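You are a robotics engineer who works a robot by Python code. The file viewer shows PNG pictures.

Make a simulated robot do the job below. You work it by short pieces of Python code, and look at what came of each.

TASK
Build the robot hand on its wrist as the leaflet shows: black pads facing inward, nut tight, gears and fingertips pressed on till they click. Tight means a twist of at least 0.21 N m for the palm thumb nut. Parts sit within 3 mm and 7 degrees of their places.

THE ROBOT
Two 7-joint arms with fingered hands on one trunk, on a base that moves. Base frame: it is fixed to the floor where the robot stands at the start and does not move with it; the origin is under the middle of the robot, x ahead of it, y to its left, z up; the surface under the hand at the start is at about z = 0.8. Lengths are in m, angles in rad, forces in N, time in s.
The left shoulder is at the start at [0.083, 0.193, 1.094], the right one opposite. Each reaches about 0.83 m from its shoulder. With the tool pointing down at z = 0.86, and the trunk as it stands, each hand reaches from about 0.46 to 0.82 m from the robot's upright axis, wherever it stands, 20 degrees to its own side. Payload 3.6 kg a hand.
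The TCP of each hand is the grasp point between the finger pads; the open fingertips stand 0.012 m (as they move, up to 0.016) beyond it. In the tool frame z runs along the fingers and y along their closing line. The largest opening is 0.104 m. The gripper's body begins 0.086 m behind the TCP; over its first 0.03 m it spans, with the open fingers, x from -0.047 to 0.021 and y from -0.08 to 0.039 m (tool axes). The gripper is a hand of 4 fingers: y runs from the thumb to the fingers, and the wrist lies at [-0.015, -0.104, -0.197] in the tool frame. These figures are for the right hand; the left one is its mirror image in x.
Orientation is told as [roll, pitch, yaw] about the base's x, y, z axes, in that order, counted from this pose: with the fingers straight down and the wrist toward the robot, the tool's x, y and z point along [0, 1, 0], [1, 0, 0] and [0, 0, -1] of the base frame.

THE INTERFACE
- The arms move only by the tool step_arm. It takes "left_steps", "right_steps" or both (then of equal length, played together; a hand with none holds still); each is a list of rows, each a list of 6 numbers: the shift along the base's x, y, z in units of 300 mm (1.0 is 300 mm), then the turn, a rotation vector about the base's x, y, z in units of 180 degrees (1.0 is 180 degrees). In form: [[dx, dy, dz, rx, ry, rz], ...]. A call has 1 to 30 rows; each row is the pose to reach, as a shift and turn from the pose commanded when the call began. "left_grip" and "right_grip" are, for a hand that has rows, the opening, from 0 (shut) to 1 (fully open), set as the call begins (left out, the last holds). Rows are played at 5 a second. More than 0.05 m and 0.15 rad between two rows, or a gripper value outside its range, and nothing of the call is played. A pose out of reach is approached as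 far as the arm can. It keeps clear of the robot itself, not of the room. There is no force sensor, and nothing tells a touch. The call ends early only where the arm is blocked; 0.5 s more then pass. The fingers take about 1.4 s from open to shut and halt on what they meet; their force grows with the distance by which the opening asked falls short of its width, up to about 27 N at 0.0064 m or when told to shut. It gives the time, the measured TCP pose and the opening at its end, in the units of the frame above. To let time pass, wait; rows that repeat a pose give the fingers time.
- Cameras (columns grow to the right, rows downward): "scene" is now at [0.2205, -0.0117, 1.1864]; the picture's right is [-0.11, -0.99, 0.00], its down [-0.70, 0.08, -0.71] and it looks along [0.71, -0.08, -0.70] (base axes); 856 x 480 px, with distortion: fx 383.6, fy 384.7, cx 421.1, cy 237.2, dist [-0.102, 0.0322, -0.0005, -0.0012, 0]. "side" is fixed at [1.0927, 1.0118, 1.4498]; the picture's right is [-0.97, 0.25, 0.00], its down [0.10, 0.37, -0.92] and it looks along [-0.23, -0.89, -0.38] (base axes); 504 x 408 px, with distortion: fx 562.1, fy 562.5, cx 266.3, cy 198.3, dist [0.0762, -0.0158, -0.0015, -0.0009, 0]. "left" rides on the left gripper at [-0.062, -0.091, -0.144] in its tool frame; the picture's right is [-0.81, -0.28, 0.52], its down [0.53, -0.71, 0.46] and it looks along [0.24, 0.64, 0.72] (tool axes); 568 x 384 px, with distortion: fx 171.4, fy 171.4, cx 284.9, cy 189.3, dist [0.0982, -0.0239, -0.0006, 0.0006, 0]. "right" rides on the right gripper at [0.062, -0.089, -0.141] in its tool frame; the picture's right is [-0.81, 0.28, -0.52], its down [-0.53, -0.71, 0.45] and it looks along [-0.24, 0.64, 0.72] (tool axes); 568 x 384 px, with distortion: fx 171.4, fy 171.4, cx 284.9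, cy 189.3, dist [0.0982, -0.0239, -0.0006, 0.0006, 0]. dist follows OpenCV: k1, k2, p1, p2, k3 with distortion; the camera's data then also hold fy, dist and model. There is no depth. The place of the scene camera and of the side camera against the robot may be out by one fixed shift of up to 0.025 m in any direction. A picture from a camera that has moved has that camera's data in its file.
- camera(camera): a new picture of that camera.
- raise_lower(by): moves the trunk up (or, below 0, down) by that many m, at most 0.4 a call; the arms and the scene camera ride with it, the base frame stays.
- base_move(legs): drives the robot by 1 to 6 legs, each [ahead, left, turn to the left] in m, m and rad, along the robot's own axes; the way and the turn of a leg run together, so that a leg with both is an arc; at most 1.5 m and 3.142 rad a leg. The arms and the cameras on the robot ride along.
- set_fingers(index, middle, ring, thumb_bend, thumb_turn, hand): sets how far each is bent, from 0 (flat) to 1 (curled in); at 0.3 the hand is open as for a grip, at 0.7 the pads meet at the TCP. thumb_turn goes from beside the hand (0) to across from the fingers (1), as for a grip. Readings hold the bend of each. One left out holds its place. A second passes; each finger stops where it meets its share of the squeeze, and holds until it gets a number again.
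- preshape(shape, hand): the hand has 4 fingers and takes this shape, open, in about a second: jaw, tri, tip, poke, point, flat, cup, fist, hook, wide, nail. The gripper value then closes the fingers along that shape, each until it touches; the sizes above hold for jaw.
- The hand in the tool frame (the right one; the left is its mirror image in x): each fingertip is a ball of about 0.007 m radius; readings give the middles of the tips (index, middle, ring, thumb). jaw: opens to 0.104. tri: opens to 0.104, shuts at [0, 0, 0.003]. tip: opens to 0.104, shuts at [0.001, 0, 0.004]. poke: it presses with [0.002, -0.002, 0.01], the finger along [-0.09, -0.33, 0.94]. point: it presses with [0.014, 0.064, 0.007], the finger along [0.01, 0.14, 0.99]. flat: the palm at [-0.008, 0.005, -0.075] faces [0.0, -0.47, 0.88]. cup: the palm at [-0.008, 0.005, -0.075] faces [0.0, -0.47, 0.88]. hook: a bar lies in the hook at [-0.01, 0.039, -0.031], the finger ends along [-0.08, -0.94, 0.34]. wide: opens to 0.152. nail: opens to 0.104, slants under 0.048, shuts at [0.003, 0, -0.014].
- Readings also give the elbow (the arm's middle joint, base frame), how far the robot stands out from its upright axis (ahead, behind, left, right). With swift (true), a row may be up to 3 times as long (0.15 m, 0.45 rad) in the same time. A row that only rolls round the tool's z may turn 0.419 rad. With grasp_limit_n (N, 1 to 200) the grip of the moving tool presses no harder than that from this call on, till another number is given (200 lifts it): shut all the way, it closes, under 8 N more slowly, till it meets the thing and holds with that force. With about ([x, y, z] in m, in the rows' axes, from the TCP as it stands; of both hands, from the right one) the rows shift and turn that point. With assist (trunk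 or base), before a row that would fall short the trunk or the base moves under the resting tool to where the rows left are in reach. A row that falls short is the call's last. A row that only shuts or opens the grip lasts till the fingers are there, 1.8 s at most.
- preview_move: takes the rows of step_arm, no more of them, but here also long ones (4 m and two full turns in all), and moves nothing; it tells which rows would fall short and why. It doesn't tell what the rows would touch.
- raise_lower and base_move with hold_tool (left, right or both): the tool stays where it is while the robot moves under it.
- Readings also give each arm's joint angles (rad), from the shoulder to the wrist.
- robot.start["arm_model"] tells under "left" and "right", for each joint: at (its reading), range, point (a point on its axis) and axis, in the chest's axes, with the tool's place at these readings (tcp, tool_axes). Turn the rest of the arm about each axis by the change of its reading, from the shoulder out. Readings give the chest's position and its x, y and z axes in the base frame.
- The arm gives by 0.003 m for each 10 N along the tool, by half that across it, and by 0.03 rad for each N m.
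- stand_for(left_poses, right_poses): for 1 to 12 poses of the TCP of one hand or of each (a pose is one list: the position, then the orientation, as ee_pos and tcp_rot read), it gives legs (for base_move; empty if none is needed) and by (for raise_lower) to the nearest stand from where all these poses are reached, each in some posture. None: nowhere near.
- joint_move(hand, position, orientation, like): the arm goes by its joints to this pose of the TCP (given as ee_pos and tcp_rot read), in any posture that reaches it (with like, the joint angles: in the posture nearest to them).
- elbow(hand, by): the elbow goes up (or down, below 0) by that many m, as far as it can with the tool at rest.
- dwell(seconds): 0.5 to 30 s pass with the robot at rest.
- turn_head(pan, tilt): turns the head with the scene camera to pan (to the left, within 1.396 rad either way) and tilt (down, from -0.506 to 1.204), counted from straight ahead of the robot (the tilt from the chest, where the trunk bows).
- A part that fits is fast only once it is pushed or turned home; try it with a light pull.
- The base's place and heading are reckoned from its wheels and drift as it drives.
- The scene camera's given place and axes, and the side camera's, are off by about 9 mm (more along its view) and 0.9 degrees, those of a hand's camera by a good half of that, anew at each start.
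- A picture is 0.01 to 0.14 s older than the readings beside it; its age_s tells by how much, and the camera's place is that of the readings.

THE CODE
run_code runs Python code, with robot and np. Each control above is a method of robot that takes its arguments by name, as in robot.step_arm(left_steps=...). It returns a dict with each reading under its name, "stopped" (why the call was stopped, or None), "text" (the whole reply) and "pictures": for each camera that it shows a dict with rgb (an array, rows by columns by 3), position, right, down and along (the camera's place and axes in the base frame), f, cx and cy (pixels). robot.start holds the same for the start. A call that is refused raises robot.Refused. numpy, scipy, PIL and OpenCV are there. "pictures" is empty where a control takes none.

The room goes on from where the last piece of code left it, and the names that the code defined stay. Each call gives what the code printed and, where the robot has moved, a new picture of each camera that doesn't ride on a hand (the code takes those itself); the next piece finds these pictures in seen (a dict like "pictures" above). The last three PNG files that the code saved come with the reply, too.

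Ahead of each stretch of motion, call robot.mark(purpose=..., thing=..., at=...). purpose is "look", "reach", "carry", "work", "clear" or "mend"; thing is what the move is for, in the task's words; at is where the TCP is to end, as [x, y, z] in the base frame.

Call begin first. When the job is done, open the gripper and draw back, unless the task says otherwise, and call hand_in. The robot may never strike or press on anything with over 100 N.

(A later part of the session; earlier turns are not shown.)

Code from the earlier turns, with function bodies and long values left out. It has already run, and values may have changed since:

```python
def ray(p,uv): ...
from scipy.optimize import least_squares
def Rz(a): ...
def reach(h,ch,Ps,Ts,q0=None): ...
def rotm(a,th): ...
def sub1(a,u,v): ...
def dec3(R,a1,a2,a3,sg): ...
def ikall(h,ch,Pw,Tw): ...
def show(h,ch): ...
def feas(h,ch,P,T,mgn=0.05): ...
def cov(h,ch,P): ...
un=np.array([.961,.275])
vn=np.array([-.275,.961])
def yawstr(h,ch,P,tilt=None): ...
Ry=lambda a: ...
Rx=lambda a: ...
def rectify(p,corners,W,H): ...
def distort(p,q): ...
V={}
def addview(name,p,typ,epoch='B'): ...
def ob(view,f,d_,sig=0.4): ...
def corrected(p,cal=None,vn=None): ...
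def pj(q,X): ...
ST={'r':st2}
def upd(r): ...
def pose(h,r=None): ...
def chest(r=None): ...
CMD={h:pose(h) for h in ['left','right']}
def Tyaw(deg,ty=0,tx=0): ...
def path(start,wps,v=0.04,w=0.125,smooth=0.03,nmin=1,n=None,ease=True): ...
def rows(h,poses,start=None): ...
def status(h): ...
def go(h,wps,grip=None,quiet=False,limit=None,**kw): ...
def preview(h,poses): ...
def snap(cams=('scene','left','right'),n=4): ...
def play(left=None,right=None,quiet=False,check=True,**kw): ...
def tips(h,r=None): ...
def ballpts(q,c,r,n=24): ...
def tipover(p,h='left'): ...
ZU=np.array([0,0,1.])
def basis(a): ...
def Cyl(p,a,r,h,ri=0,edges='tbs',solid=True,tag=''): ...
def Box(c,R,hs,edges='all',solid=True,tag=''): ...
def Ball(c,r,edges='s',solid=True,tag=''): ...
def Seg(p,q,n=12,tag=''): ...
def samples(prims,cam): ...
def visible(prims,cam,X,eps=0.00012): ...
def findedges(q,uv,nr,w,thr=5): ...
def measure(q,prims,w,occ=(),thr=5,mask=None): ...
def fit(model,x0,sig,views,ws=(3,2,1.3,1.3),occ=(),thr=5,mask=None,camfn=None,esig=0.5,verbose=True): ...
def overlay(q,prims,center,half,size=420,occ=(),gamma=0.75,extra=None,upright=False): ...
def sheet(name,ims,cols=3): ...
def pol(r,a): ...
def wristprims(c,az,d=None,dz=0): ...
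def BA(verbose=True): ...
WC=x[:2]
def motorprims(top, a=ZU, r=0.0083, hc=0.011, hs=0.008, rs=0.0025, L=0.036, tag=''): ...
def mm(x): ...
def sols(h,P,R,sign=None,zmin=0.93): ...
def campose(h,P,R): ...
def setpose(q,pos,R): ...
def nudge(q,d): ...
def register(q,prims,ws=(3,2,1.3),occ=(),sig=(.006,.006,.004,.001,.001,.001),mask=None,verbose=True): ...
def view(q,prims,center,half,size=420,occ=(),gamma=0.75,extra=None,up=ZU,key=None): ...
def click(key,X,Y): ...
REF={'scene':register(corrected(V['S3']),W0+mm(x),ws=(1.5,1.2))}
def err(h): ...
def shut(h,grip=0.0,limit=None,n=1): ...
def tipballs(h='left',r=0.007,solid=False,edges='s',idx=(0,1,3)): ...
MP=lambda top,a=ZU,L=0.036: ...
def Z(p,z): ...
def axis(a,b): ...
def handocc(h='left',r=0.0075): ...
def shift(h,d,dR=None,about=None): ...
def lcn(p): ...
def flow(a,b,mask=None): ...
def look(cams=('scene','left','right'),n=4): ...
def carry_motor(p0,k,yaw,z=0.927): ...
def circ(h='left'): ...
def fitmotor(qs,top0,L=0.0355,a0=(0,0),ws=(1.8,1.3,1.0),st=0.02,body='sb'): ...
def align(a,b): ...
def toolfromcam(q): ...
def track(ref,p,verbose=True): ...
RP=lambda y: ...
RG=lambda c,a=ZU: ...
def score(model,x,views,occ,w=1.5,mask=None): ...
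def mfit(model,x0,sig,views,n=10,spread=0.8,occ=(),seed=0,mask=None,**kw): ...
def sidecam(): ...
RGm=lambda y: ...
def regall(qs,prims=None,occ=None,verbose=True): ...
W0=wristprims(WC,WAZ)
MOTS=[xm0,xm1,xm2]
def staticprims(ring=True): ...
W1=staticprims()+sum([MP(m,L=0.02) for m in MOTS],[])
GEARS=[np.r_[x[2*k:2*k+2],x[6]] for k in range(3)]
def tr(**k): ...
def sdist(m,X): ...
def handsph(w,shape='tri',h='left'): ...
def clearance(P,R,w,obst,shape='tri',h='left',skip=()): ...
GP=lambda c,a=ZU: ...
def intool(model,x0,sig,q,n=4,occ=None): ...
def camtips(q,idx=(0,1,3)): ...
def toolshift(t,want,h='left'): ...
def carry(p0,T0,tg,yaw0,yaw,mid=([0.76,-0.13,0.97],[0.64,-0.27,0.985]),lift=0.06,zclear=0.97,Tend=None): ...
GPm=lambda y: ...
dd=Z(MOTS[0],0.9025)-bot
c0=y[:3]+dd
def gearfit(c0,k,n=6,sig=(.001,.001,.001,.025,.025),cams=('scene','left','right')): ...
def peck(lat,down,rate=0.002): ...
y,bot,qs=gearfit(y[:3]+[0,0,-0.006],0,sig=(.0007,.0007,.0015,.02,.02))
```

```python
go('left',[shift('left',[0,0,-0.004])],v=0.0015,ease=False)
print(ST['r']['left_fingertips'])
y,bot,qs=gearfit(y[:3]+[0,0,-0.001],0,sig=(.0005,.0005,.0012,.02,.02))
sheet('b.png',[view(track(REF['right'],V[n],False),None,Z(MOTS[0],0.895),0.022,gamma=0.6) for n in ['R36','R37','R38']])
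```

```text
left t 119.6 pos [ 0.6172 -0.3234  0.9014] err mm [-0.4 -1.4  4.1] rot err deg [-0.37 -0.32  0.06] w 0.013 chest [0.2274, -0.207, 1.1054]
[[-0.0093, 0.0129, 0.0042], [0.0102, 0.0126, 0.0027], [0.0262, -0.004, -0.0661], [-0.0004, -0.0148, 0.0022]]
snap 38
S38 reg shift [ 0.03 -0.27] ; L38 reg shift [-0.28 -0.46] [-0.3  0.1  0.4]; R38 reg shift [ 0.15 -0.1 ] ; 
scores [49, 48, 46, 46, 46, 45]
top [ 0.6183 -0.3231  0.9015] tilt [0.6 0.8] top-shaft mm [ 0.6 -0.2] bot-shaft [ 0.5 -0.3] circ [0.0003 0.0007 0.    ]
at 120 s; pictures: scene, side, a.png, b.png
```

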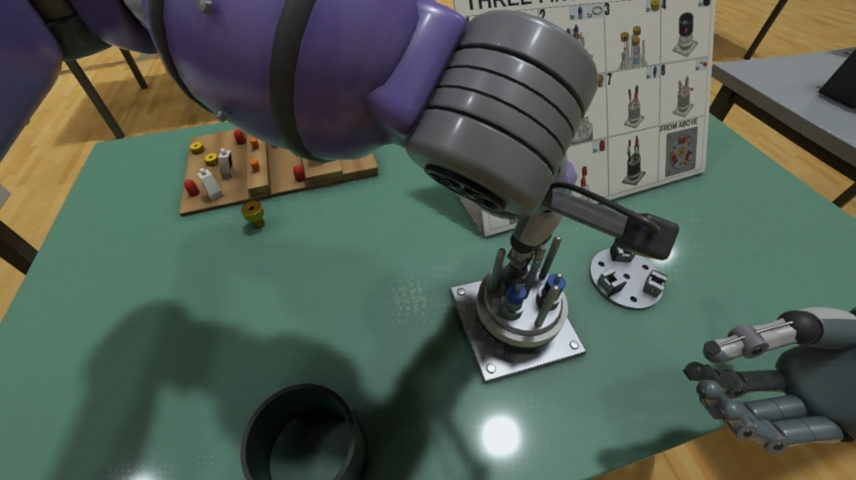

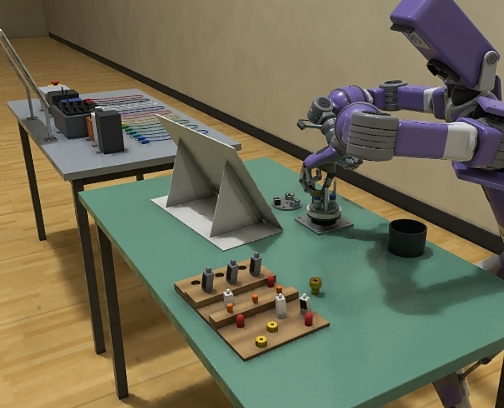

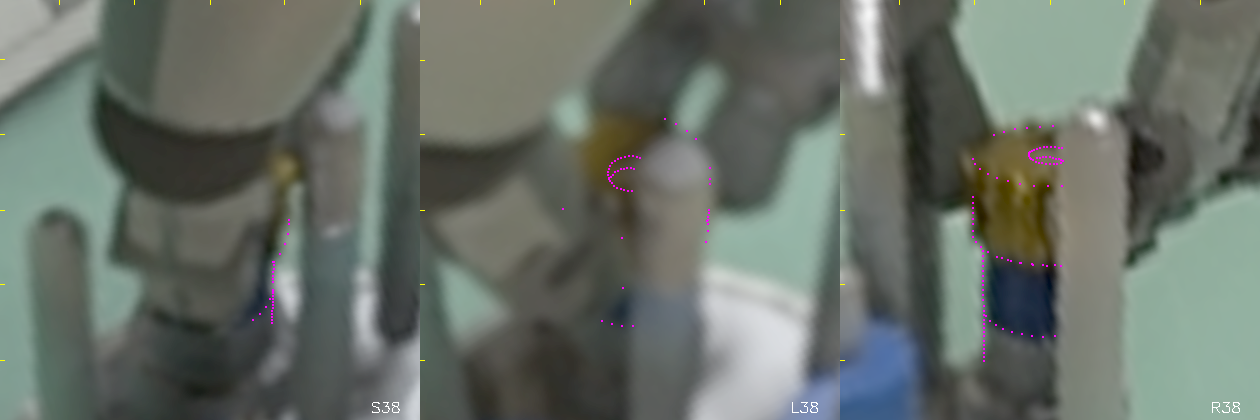

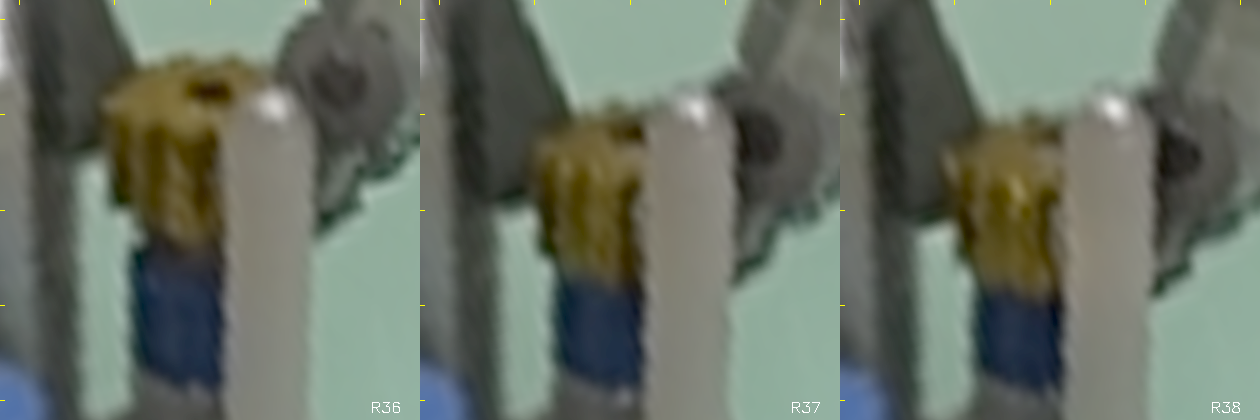

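```python
go('left',[shift('left',[0,0,-0.003])],v=0.0015,ease=False)
y,bot,qs=gearfit(y[:3],0,sig=(.0005,.0005,.0012,.02,.02))
zfree=0.9093-0.9083+y[2]
up=zfree+0.003-CMD['left'][0][2];print(up)
go('left',[shift('left',[0,0,up])],v=0.003,ease=False)
y2,bot,qs=gearfit(y[:3]+[0,0,0.002],0,sig=(.0005,.0005,.0012,.02,.02))
sheet('b.png',[view(track(REF['right'],V[n],False),None,Z(MOTS[0],0.888),0.026,gamma=0.6) for n in ['R38','R39','R40']])
```

```text
left t 120.4 pos [ 0.6177 -0.3235  0.8995] err mm [ 0.1 -1.5  5.2] rot err deg [-0.46 -0.6   0.01] w 0.0134 chest [0.2261, -0.2071, 1.1051]
snap 39
S39 reg shift [ 0.09 -0.43] ; L39 reg shift [-0.05 -0.5 ] [-0.8  0.2  1.5]; R39 reg shift [ 0.13 -0.19] ; 
scores [41, 41, 40, 39, 38, 31]
top [ 0.6184 -0.3233  0.9014] tilt [0.8 0.8] top-shaft mm [ 0.7 -0.3] bot-shaft [ 0.5 -0.5] circ [0.0019 0.0001 0.    ]
0.011084327029494578
left t 121.6 pos [ 0.617  -0.3224  0.9056] err mm [-0.6 -0.4  0.2] rot err deg [-0.08 -0.15  0.18] w 0.0135 chest [0.227, -0.2081, 1.1048]
snap 40
S40 reg shift [ 0.13 -0.38] ; L40 reg shift [ 0.53 -1.46] [0.  1.2 0.1]; R40 reg shift [0.12 0.05] ; 
scores [46, 45, 45, 45, 45, 44]
top [ 0.6183 -0.3226  0.9043] tilt [1.3 0.6] top-shaft mm [0.6 0.3] bot-shaft [0.4 0.2] circ [0.0013 0.0006 0.    ]
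at 122 s; pictures: scene, side, a.png, b.png
```

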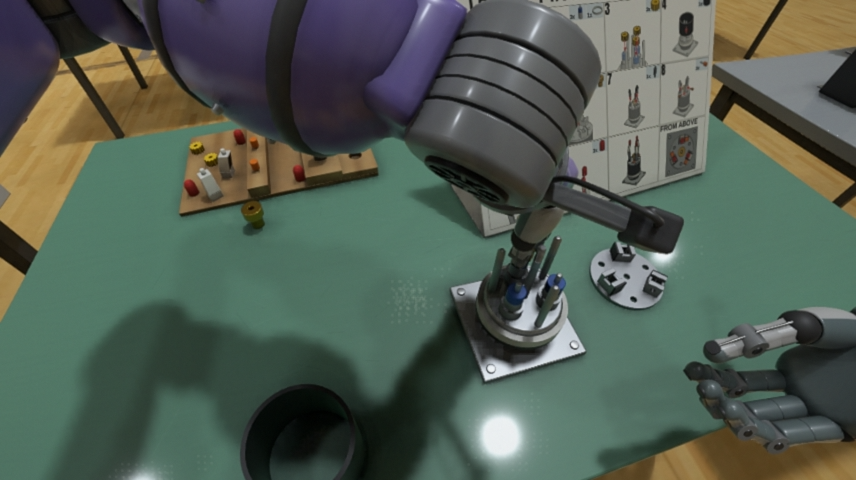

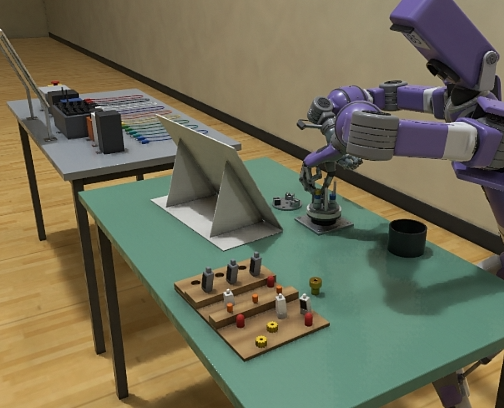

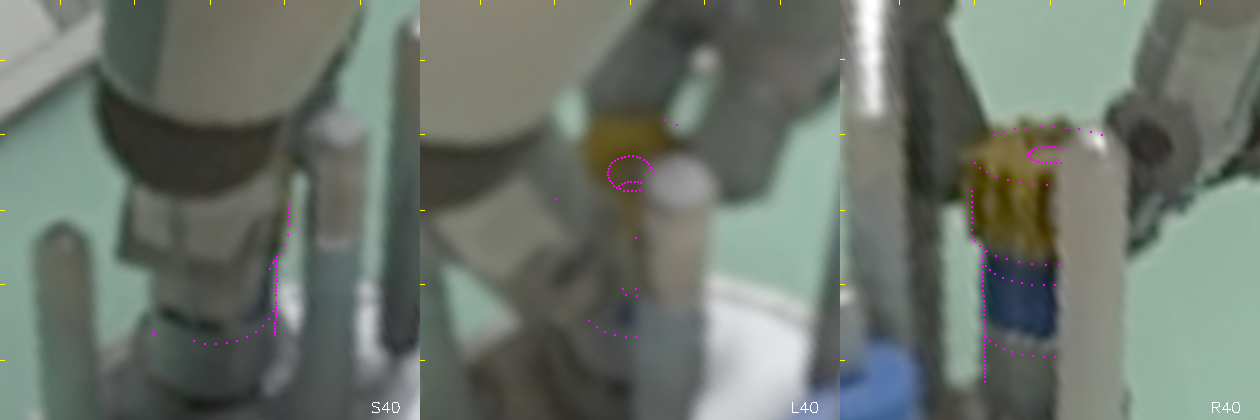

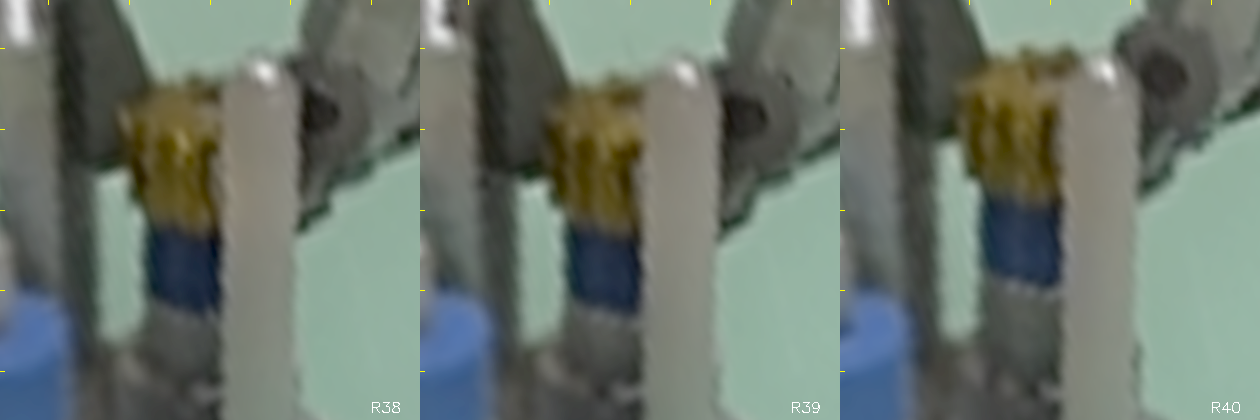

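```python
go('left',[shift('left',[0,0,-0.0035])],v=0.002,ease=False,quiet=True)
robot.mark(purpose='clear',thing='first gear',at=list(CMD['left'][0]+[0,0,0.06]))
shut('left',0.27,10)
p0,T0=CMD['left']
go('left',[(Z(p0,0.96),T0)],v=0.02,quiet=True)
T=Tyaw(-45);tg=Z(GEARS[1]+T@[0,0.0005,0],0.845)
robot.mark(purpose='reach',thing='second gear',at=list(Z(tg,0.8205)))
go('left',[([0.68,-0.2,0.975],Tyaw(-33)),([0.84,0.09,0.93],T),(Z(tg,0.89),T),(tg,T)],grip=0.31,smooth=0.04)
qS,qL,qR=look()
W1=staticprims()+sum([MP(m,L=0.02)[:2] for m in MOTS],[])+[MP(m,L=0.02)[2] for m in MOTS[1:]]+GP(Z(MOTS[0],0.9013))
qS,qR=regall([qS,qR])
g0,_=fit(GP,Z(MOTS[0],0.9013),[.001,.001,.002],[qS,qR],occ=W1[:-1],ws=(2,1.3));print('gear seated',g0)
y,t=intool(GP,GEARS[1],[.002,.002,.0003],qL)
sheet('a.png',[view(q,GP(g0),g0,0.04) for q in (qS,qR)]+[view(qL,GP(y)+camtips(qL),y,0.05)])
```

```text
left t 123.9 pos [ 0.6159 -0.3218  0.9014] err mm [-1.7  0.2 -0.5] rot err deg [-0.08 -0.15  0.07] w 0.0293 chest [0.227, -0.208, 1.1048]
[[-0.0075, 0.0203, 0.0043], [0.0089, 0.0213, 0.0038], [0.0253, -0.0069, -0.0558], [0.0002, -0.0219, 0.003]] [0.59, 0.59, 0.95, 0.59, 1.0]
left t 128.7 pos [0.8632 0.1284 0.8451] err mm [1.7 0.6 0.1] rot err deg [ 0.2   0.12 -0.26] w 0.0328 chest [0.226, -0.2085, 1.1071]
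snap 41
S41 reg shift [ 0.05 -0.16] ; R41 reg shift [0.12 0.06] ; 
fit: [('S41', 114, 0.43), ('R41', 75, 0.2)]
gear seated [ 0.6172 -0.3224  0.9021]
scores [62, 62, 62, 57]
world [0.8623 0.1296 0.8204] in tool mm [ 1.2 -1.1 25.2]
at 129 s; pictures: scene, side, a.png
```

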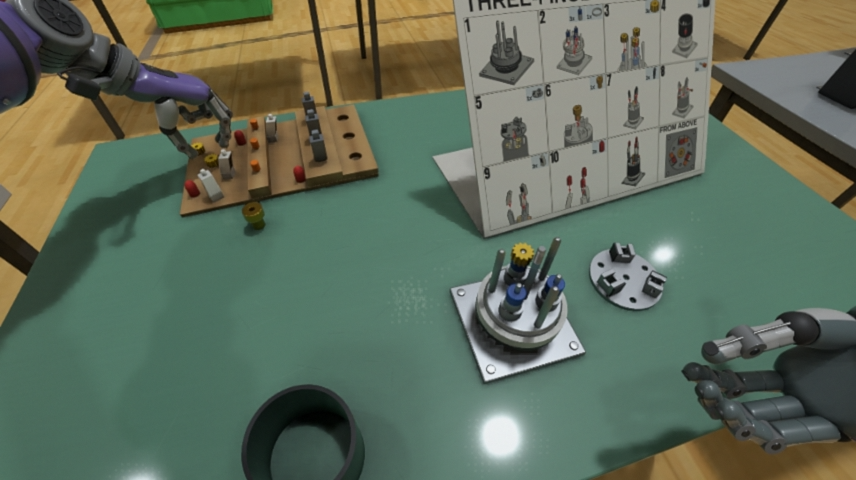

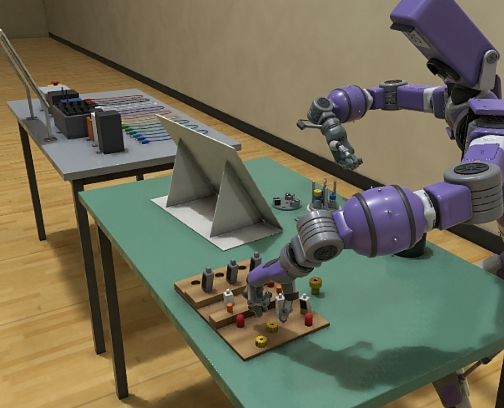

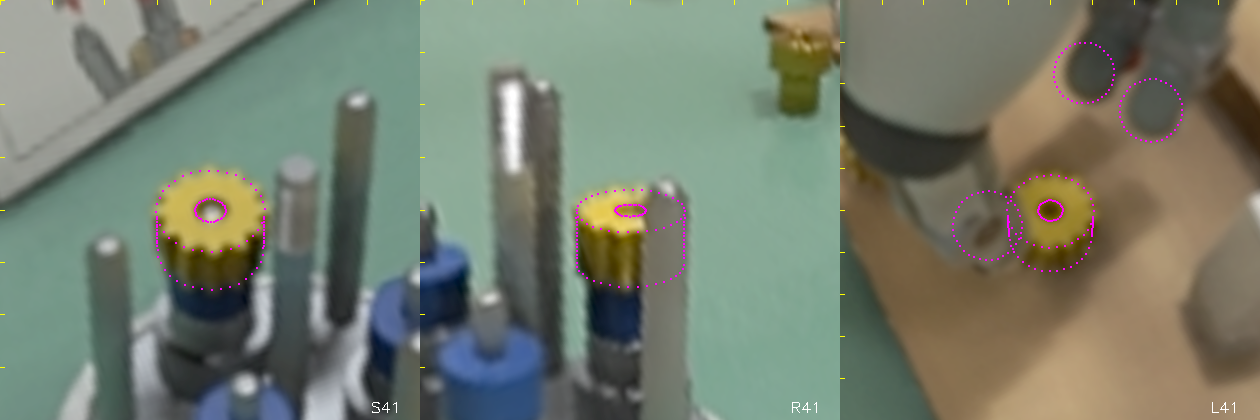

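```python
def pick_round(model,x0,t,want,limit=10,tol=0.0013,sig=(.002,.002,.0003)):
    dd=toolshift(t,want)
    go('left',[shift('left',[dd[0],dd[1],dd[2]*0.3]),shift('left',dd)],v=0.01)
    qL,=look(('left',));y,t=intool(model,x0,sig,qL)
    e=t-np.asarray(want)
    if abs(e[0])>tol or abs(e[1])>0.0025:
        if np.abs(e).max()>0.006: raise RuntimeError('part not where expected')
        go('left',[shift('left',toolshift([t[0],t[1],0],[want[0],want[1],0]))])
    shut('left',0.0,limit);c,rad=circ();print(c,rad);return c
c=pick_round(GP,GEARS[1],t,[0,-0.0005,0])
T=Tyaw(-149);tg=Z(MOTS[2]-T@c,0.919)
robot.mark(purpose='carry',thing='second gear',at=list(Z(tg,0.902)))
play(left=carry(*CMD['left'],tg,-45,-149,mid=([0.76,-0.03,0.96],[0.62,-0.27,0.985])))
P,Rr=pose('left');c0=P+Rr@circ()[0]
y,bot,qs=gearfit(c0,2,n=8,sig=(.0015,.0015,.0015,.04,.04))
```

```text
left t 129.9 pos [0.8608 0.1287 0.8198] err mm [-1.2 -0.4 -0. ] rot err deg [ 0.2   0.12 -0.26] w 0.0328 chest [0.2258, -0.2085, 1.1072]
snap 42
scores [64, 64, 63, 63]
world [0.8624 0.1289 0.8202] in tool mm [0.8 1.  0.9]
left t 130.6 pos [0.8608 0.1284 0.8201] err mm [-1.2 -0.7  0.3] rot err deg [ 0.2   0.12 -0.26] w 0.0196 chest [0.2258, -0.2085, 1.1072]
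[[-0.0087, 0.0169, 0.0043], [0.0093, 0.0162, 0.0041], [0.0253, -0.0069, -0.0558], [0.0006, -0.0182, 0.003]] [0.63, 0.63, 0.95, 0.62, 1.0]
[-0.0003  0.0003  0.    ] 0.01855883606518517
left t 135.6 pos [ 0.5914 -0.3535  0.9182] err mm [ 1.9  0.1 -0.8] rot err deg [-0.04  0.18  0.2 ] w 0.0136 chest [0.2284, -0.2075, 1.0994]
snap 43
S43 reg shift [ 0.57 -0.98] ; L43 reg shift [ 1.15 -1.1 ] [ 1.5 -0.6  1.4]; R43 reg shift [ 0.17 -0.02] ; 
scores [155, 154, 154, 153, 151, 86, 85, 67]
top [ 0.5923 -0.3567  0.9189] tilt [ 3.7 -2.7] top-shaft mm [ 3.2 -3.3] bot-shaft [ 2.5 -2.8] circ [0.0017 0.0003 0.    ]
at 136 s; pictures: scene, side, a.png
```

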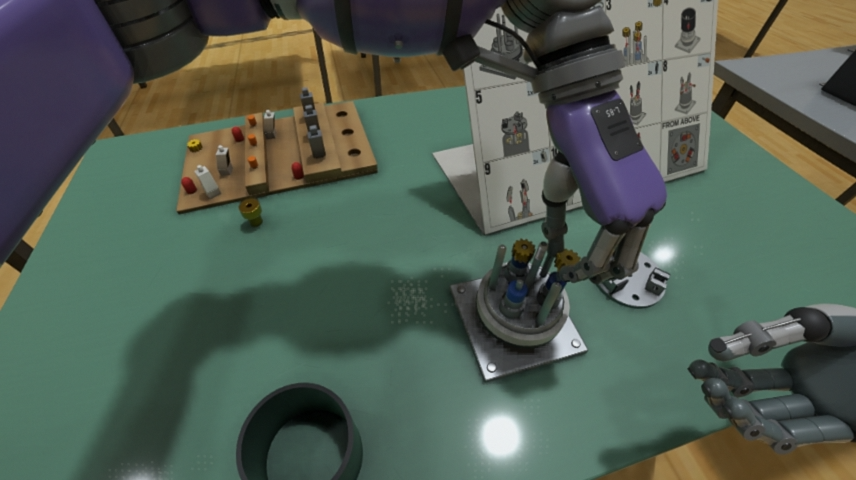

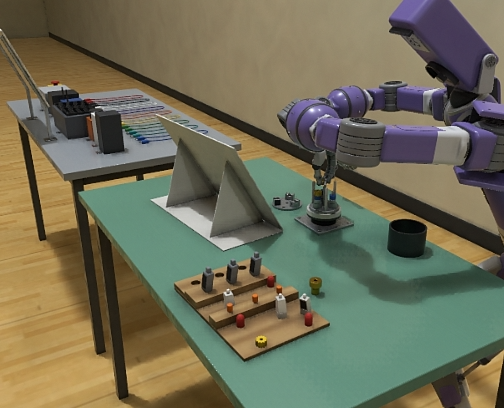

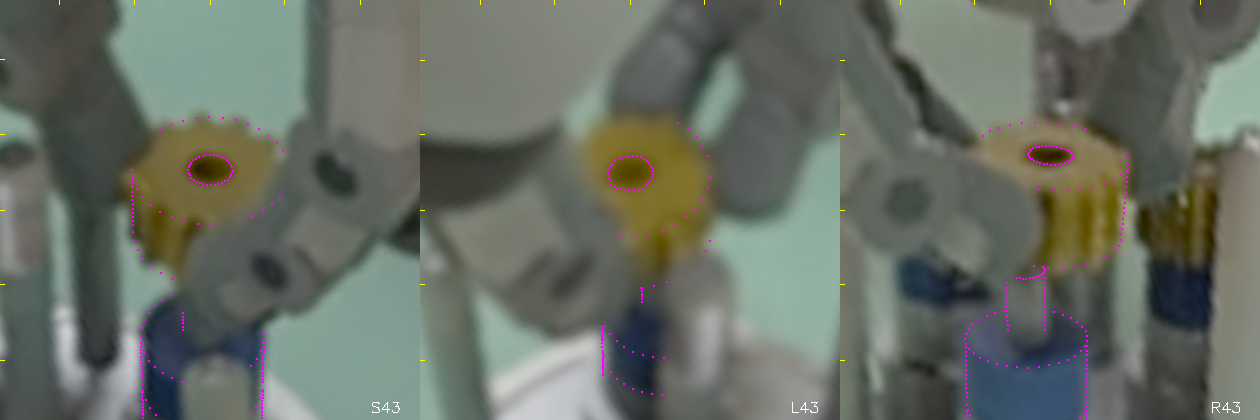

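```python
def shut(h,grip=0.0,limit=None,n=1,expect=None):
    kw={h+'_grip':float(grip)}
    if limit is not None: kw['grasp_limit_n']=limit
    r=play(**{h:[CMD[h]]*n},check=False,quiet=True,**kw)
    if expect is not None and r[h+'_grip_width']>expect: r=play(**{h:[CMD[h]]*3},check=False,quiet=True)
    status(h);print(r[h+'_fingertips']);return r
dR=align(axis(*y[3:]),ZU);dd=Z(MOTS[2],0.9025)-bot
go('left',[shift('left',dd,dR,bot)],nmin=3)
y,bot,qs=gearfit(bot+dd+[0,0,0.0112],2)
```

```text
left t 136.6 pos [ 0.5863 -0.3515  0.9131] err mm [ 0.  -1.2 -0.4] rot err deg [ 0.04  0.22 -0.09] w 0.0136 chest [0.2284, -0.2074, 1.0994]
snap 44
S44 reg shift [ 0.92 -1.62] ; L44 reg shift [ 0.95 -1.19] [ 1.2 -1.2 -0.4]; R44 reg shift [0.11 0.23] ; 
scores [156, 153, 152, 151, 148, 145]
top [ 0.5891 -0.354   0.9135] tilt [-1.8 -1.7] top-shaft mm [-0.  -0.6] bot-shaft [ 0.3 -0.2] circ [0.0017 0.0003 0.    ]
at 137 s; pictures: scene, side, a.png
```

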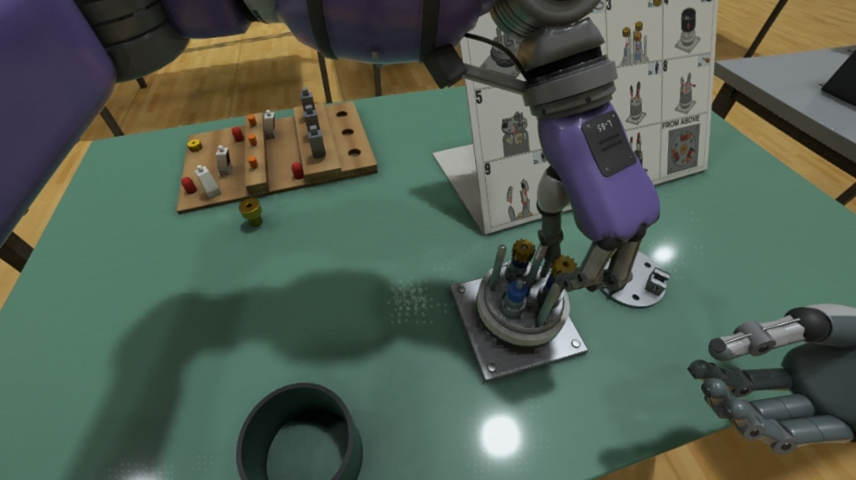

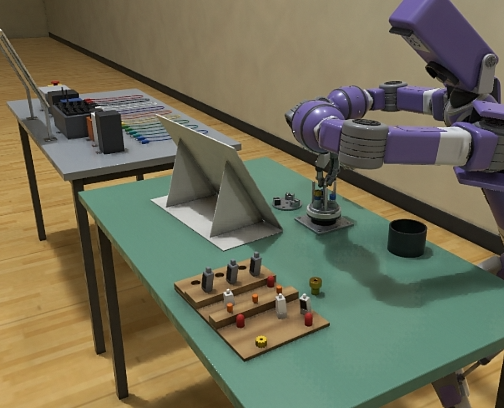

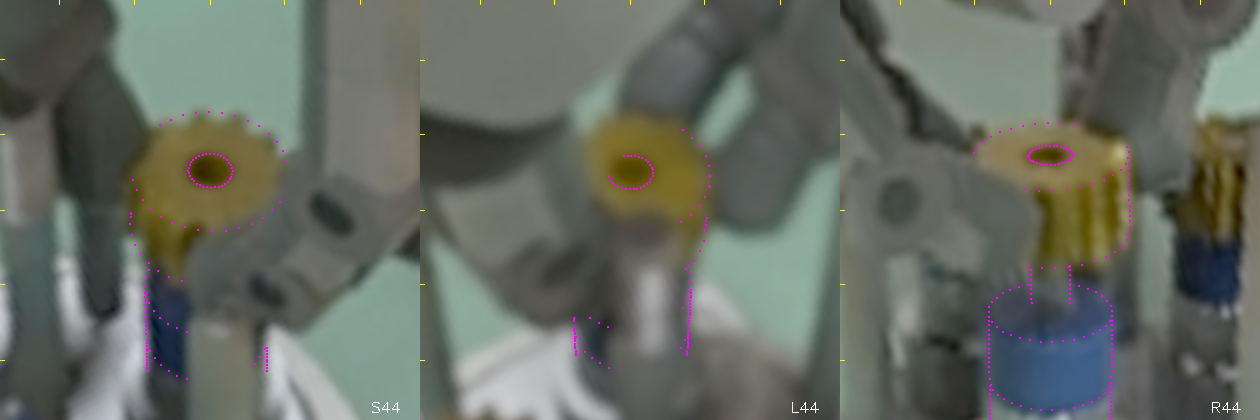

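```python
def track(ref,p,verbose=True):
    a,b=flow(ref,p);v=ray(ref,a);t=np.where(v[:,2]<-0.05,(0.815-ref['position'][2])/np.minimum(v[:,2],-0.05),1.5);X=ref['position']+v*np.clip(t,0.15,1.5)[:,None]
    far=(t>0.85)|(X[:,:2]@un>0.985)|(X[:,:2]@un<0.3)|(X[:,:2]@vn>0.12)
    X=np.where(far[:,None],ref['position']+2.0*v,X)
    dp=p['position']-V[ref['name']]['position']
    if np.linalg.norm(dp)<0.003: dp=dp*0.3
    q0=setpose(p,ref['position']+dp,ref['R']);m=np.median(b-a,0);k=np.linalg.norm(b-a-m,axis=1)<5
    sg=np.where(far,1.0,0.2)[k,None]
    f=lambda d:np.r_[((pj(nudge(q0,d),X[k])-b[k])/sg).ravel(),d[3:]/0.0007]
    so=least_squares(f,np.zeros(6),loss='soft_l1',x_scale=1e-3);so=least_squares(f,so.x,loss='cauchy',x_scale=1e-3)
    if verbose: print('track',p.get('name'),k.sum(),'shift px',m.round(2),so.x)
    return nudge(q0,so.x)
peck([-0.0001,0.0003],0.005)
y,bot,qs=gearfit(y[:3]+[0,0,-0.0045],2,sig=(.001,.001,.0015,.03,.03))
```

```text
left t 137.7 pos [ 0.5859 -0.3508  0.9077] err mm [-0.3 -0.8 -0.8] rot err deg [ 0.04  0.22 -0.09] w 0.0135 chest [0.2285, -0.2075, 1.0994]
snap 45
S45 reg shift [ 0.51 -1.33] ; L45 reg shift [1.82 0.  ] [ 0.4 -1.3  1.2]; R45 reg shift [0.12 0.17] ; 
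scores [149, 147, 147, 147, 147, 145]
top [ 0.5881 -0.3533  0.9083] tilt [-2.6 -1.6] top-shaft mm [-1.   0.1] bot-shaft [-0.4  0.4] circ [ 0.0019 -0.0005  0.    ]
at 138 s; pictures: scene, side, a.png
```

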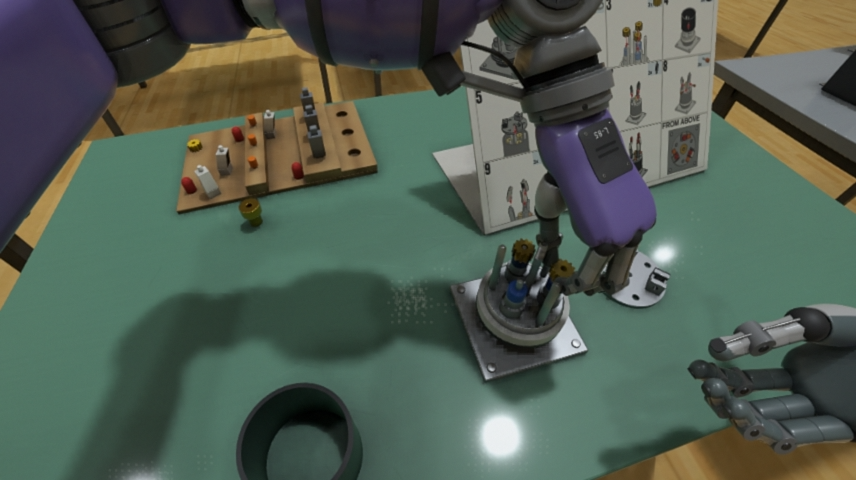

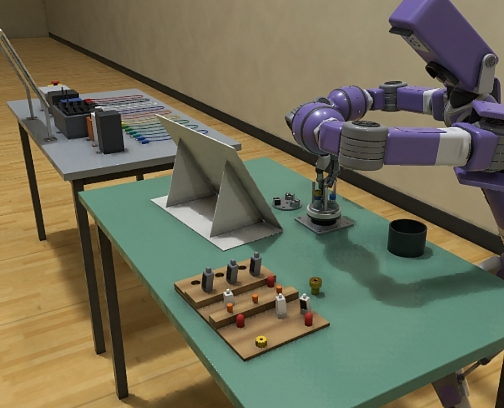

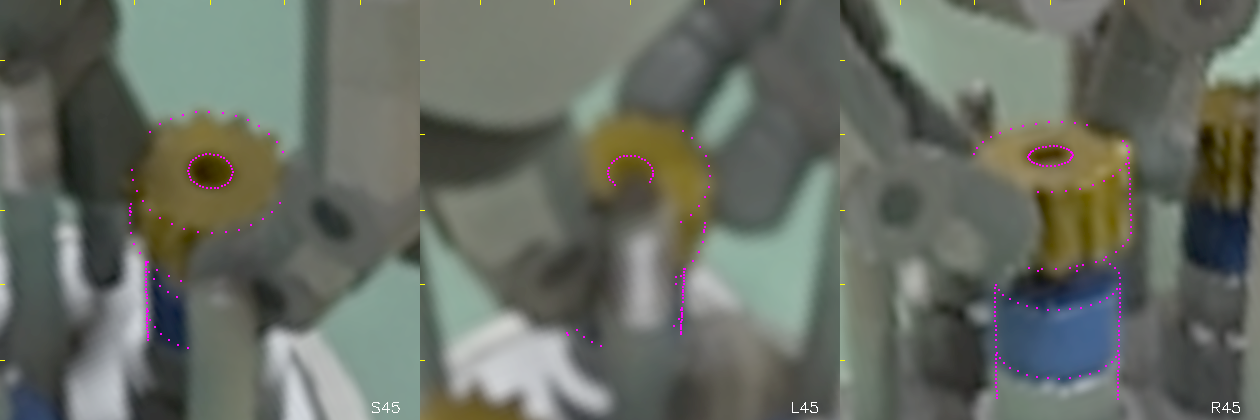

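```python
def pressgear(y,k,lat=(0,0),dR=None):
    ztop=y[2];p0=CMD['left'][0].copy()
    robot.mark(purpose='work',thing='gear',at=list(p0-[0,0,0.01]))
    a_=shift('left',[lat[0],lat[1],-0.003],dR,y[:3]);b_=(a_[0]-[0,0,ztop-0.9015+0.0075-0.003],a_[1])
    play(left=path(CMD['left'],[a_,b_],v=0.002,w=0.03,ease=False,smooth=0.001),left_grip=0.0,grasp_limit_n=20)
    y1,bot,qs=gearfit(Z(MOTS[k],0.9017),k,sig=(.0006,.0006,.0012,.02,.02));n1=qs[2]['name']
    go('left',[shift('left',[0,0,0.0105])],v=0.003,ease=False)
    y2,bot,qs=gearfit(Z(MOTS[k],0.904),k,sig=(.0006,.0006,.0012,.02,.02))
    sheet('a.png',[view(track(REF['right'],V[n],False),None,Z(MOTS[k],0.888),0.026,gamma=0.6) for n in [n1,qs[2]['name']]],2)
    return y1,y2
y1,y2=pressgear(y,2,(0.0005,-0.0002),align(axis(*y[3:]*0.7),ZU))
```

```text
left t 139.8 pos [ 0.5862 -0.3501  0.9018] err mm [-0.5  0.1  7.6] rot err deg [-0.14 -0.2   0.08] w 0.0121 chest [0.2281, -0.2071, 1.0995]
snap 46
S46 reg shift [ 0.48 -1.83] ; L46 reg shift [ 2.17 -2.22] [ 2.4 -1.7  0.6]; R46 reg shift [0.1 0.2] ; 
scores [111, 111, 110, 104, 100, 92]
top [ 0.5889 -0.3531  0.9024] tilt [0.1 0.6] top-shaft mm [-0.2  0.4] bot-shaft [-0.2  0.3] circ [ 0.0013 -0.0001  0.    ]
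left t 141.1 pos [ 0.5859 -0.3512  0.9037] err mm [-0.8 -1.  -1. ] rot err deg [ 0.18 -0.07 -0.21] w 0.0117 chest [0.2284, -0.2075, 1.0994]
snap 47
S47 reg shift [ 0.61 -1.97] ; L47 reg shift [ 1.85 -2.43] [ 2.2 -1.5  0.3]; R47 reg shift [0.11 0.27] ; 
scores [116, 113, 112, 112, 112, 95]
top [ 0.589  -0.3532  0.9036] tilt [0.4 0.9] top-shaft mm [-0.   0.2] bot-shaft [-0.1  0.1] circ [ 0.0031 -0.0001  0.    ]
at 141 s; pictures: scene, side, a.png
```

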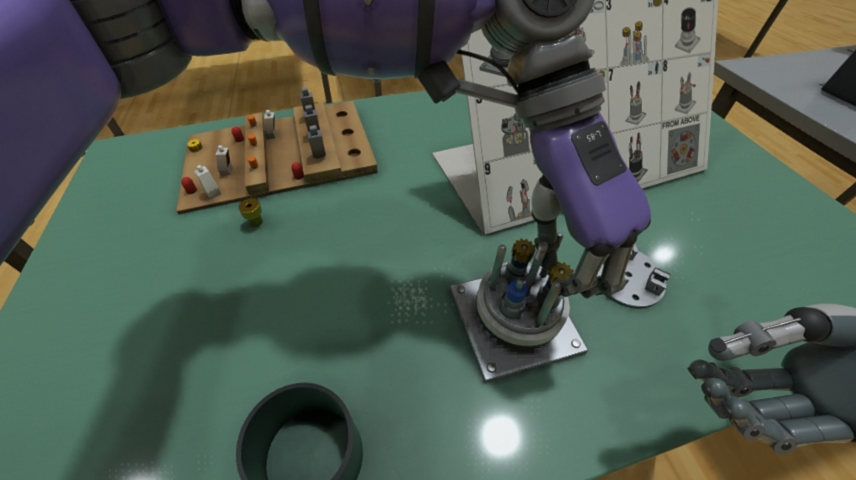

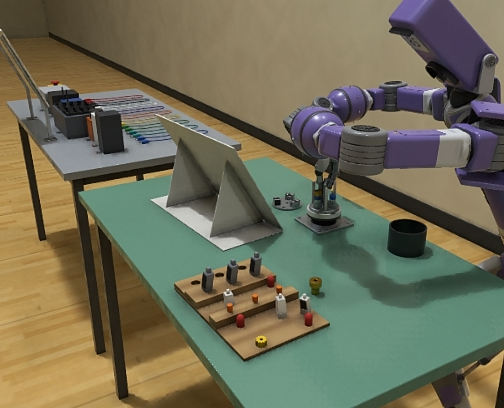

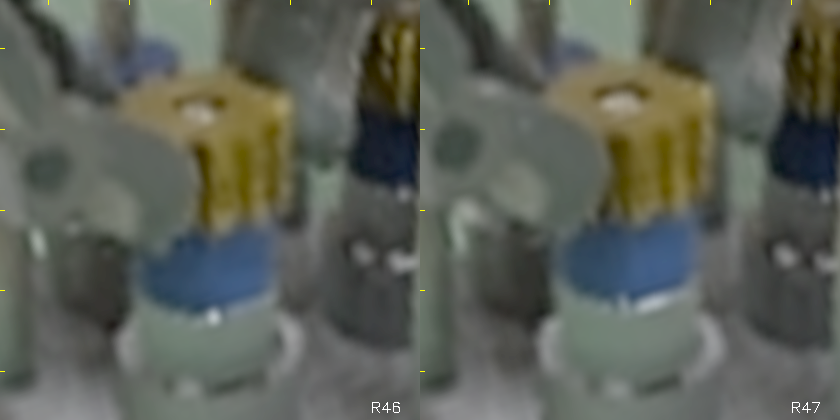

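```python
go('left',[shift('left',[0,0,-0.002])],quiet=True)
robot.mark(purpose='clear',thing='second gear',at=list(CMD['left'][0]+[0,0,0.06]))
shut('left',0.265,10)
p0,T0=CMD['left']
go('left',[(Z(p0,0.96),T0)],v=0.02,quiet=True)
T=Tyaw(-30);tg=Z(GEARS[2]+T@[0,0.0005,0],0.843)
robot.mark(purpose='reach',thing='third gear',at=list(Z(tg,0.8205)))
go('left',[([0.63,-0.24,0.98],Tyaw(-125)),([0.85,0.12,0.93],Tyaw(-38)),(Z(tg,0.885),T),(tg,T)],grip=0.31,smooth=0.04,w=0.135)
qS,qL,qR=look()
W1=staticprims()+sum([MP(m,L=0.02)[:2] for m in MOTS],[])+[MP(MOTS[1],L=0.02)[2]]+GP(g0)+GP(Z(MOTS[2],0.902))
qS,qR=regall([qS,qR])
for k in (0,2):
    f=lambda y:GP(y[:3])+MP(np.r_[y[:2],y[3]],L=0.02)[:2]
    g,_=fit(f,np.r_[MOTS[k][:2],0.902,0.8896],[.001,.001,.002,.002],[qS,qR],occ=W0,ws=(2,1.3));print('gear, motor top',g)
y,t=intool(GP,GEARS[2],[.002,.002,.0003],qL)
sheet('a.png',[view(q,None,np.r_[WC,0.895],0.045) for q in (qS,qR)]+[view(qL,GP(y)+camtips(qL),y,0.05)])
```

```text
left t 143.4 pos [ 0.5871 -0.351   0.902 ] err mm [ 0.4 -0.8 -0.7] rot err deg [ 0.18 -0.07 -0.21] w 0.0277 chest [0.2284, -0.2075, 1.0994]
[[-0.0086, 0.0199, 0.0036], [0.0096, 0.0208, 0.004], [0.0254, -0.0065, -0.0556], [0.0002, -0.0222, 0.0027]]
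left t 148.8 pos [0.8944 0.1672 0.8436] err mm [ 1.1 -0.5  0.6] rot err deg [-0.14 -0.12  0.09] w 0.0321 chest [0.2294, -0.2088, 1.0935]
snap 48
S48 reg shift [ 0.79 -2.55] ; R48 reg shift [-0.01  0.09] ; 
fit: [('S48', 171, 0.32), ('R48', 124, 0.15)]
gear, motor top [ 0.6171 -0.3227  0.9022  0.8891]
fit: [('S48', 151, 0.4), ('R48', 195, 0.22)]
gear, motor top [ 0.5894 -0.3537  0.9022  0.8892]
scores [74, 74, 74, 74]
world [0.8935 0.1682 0.8203] in tool mm [ 0.4 -1.3 23.4]
at 149 s; pictures: scene, side, a.png
```

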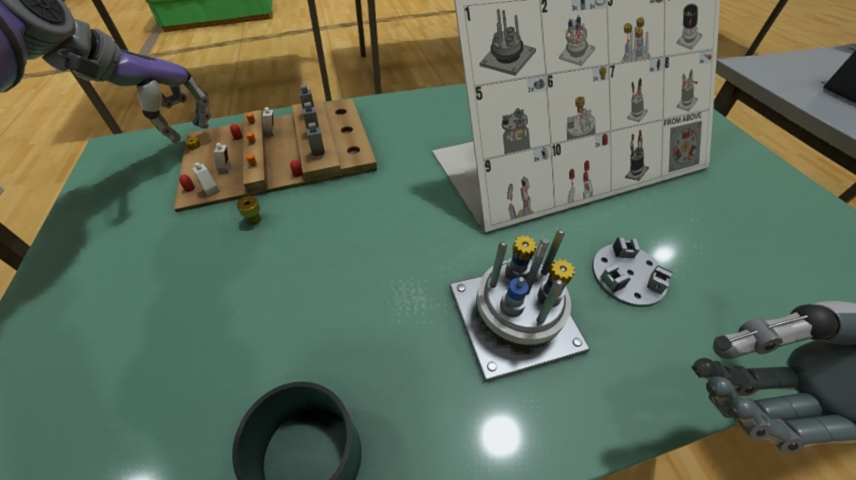

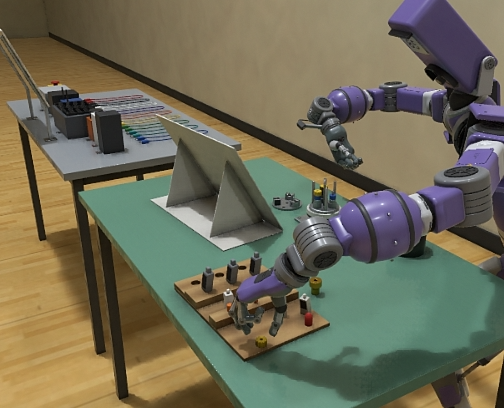

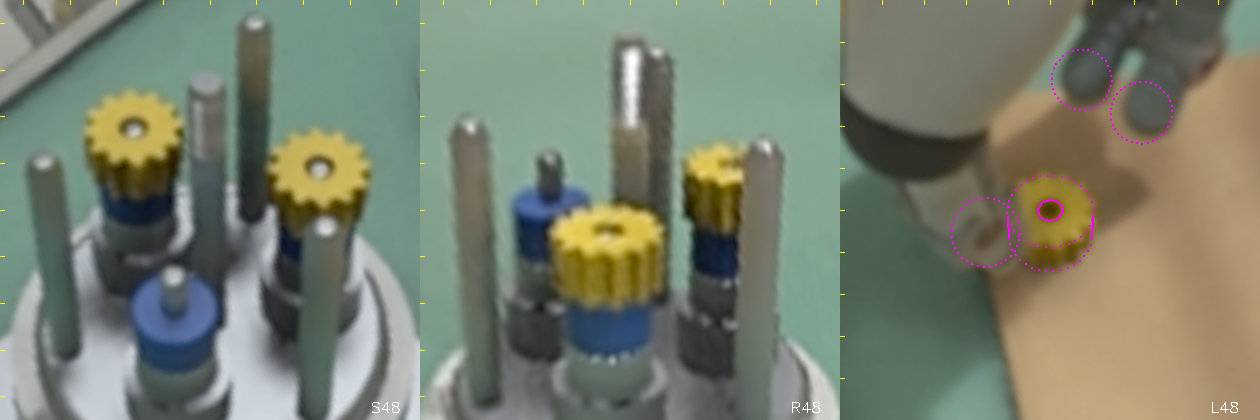

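```python
REF['scene']=qS
def pick_round(model,x0,t,want,limit=10,tol=0.0013,sig=(.002,.002,.0003),expect=0.016):
    dd=toolshift(t,want)
    go('left',[shift('left',[dd[0],dd[1],dd[2]*0.3]),shift('left',dd)],v=0.01)
    qL,=look(('left',));y,t=intool(model,x0,sig,qL)
    e=t-np.asarray(want)
    if abs(e[0])>tol or abs(e[1])>0.0025:
        if np.abs(e).max()>0.006: raise RuntimeError('part not where expected')
        go('left',[shift('left',toolshift([t[0],t[1],0],[want[0],want[1],0]))])
    shut('left',0.0,limit,expect=expect);c,rad=circ();print(c,rad);return c
c=pick_round(GP,GEARS[2],t,[0,-0.0005,0])
T=Tyaw(-180);tg=Z(MOTS[1]-T@c,0.919)
robot.mark(purpose='carry',thing='third gear',at=list(Z(tg,0.902)))
play(left=carry(*CMD['left'],tg,-30,-180,mid=([0.77,0.0,0.96],[0.61,-0.24,0.985])))
P,Rr=pose('left');c0=P+Rr@circ()[0]
y,bot,qs=gearfit(c0,1,n=8,sig=(.0015,.0015,.0015,.04,.04))
```

```text
left t 149.9 pos [0.8926 0.1679 0.8209] err mm [-0.2 -0.5  1.3] rot err deg [-0.04 -0.18  0.09] w 0.0321 chest [0.2294, -0.2089, 1.0935]
snap 49
scores [72, 71, 71, 71]
world [0.8923 0.1689 0.8205] in tool mm [ 1.2 -0.2 -0.3]
left t 152.3 pos [0.8926 0.168  0.821 ] err mm [-0.2 -0.4  1.4] rot err deg [-0.04 -0.18  0.09] w 0.0139 chest [0.2294, -0.2089, 1.0935]
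[[-0.0081, 0.0071, 0.0023], [0.0087, 0.0155, 0.0041], [0.0246, -0.0064, -0.0636], [0.0003, -0.0137, 0.0024]]
[0.0057 0.0006 0.    ] 0.01524064040649211
left t 158.2 pos [ 0.5785 -0.3087  0.9198] err mm [ 0.5 -1.   0.8] rot err deg [ 0.   -0.17  0.15] w 0.0119 chest [0.2294, -0.2089, 1.0937]
snap 50
S50 reg shift [ 0.11 -0.19] ; L50 reg shift [ 1.07 -2.01] [ 1.8 -1.6  0.1]; R50 reg shift [ 0.09 -0.03] ; 
scores [103, 103, 103, 102, 102, 101, 80, 72]
top [ 0.5768 -0.3136  0.9191] tilt [-1.5  0.2] top-shaft mm [-0.6 -0.2] bot-shaft [-0.3 -0.3] circ [0.0049 0.0003 0.    ]
at 158 s; pictures: scene, side, a.png
```

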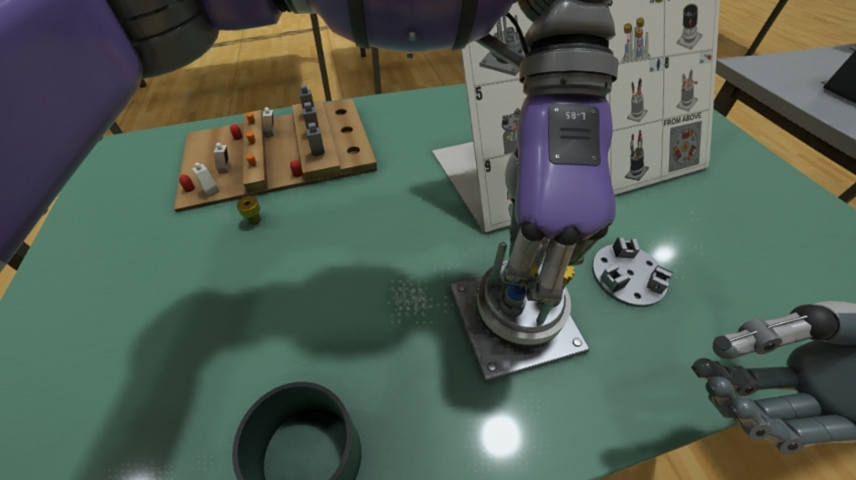

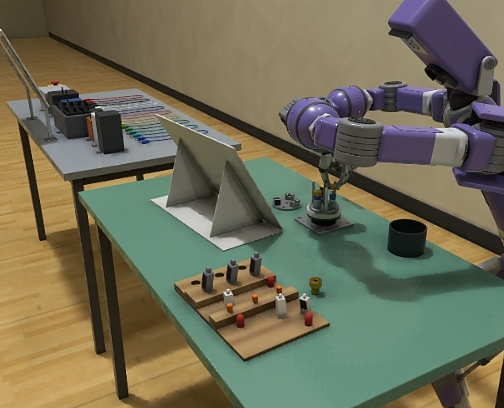

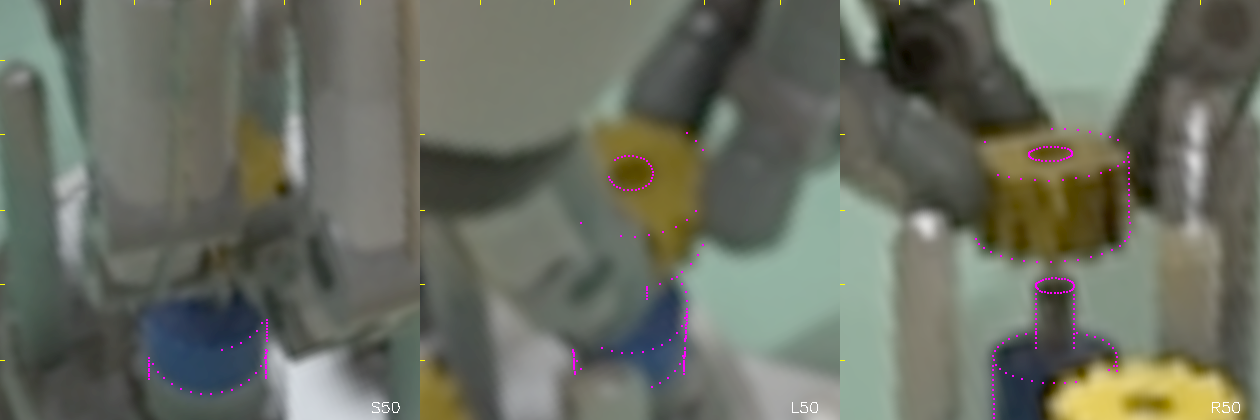

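```python
dR=Rz(np.radians(-8));dd=Z(MOTS[1],0.9025)-bot
go('left',[shift('left',dd,dR,bot)],nmin=3,w=0.06)
y,bot,qs=gearfit(bot+dd+[0,0,0.0112],1)
```

```text
left t 159.3 pos [ 0.579  -0.3084  0.9133] err mm [-0.2 -0.7 -0.3] rot err deg [-0.15  0.14  0.12] w 0.0119 chest [0.23, -0.2093, 1.0882]
snap 51
S51 reg shift [-0.5   0.26] ; L51 reg shift [ 1.65 -2.66] [ 1.3 -2.2  0.1]; R51 reg shift [ 0.08 -0.1 ] ; 
scores [103, 103, 102, 102, 102, 101]
top [ 0.5768 -0.3134  0.9127] tilt [-1.5  0.3] top-shaft mm [-0.6  0. ] bot-shaft [-0.3 -0. ] circ [0.0049 0.0003 0.    ]
at 159 s; pictures: scene, side, a.png
```

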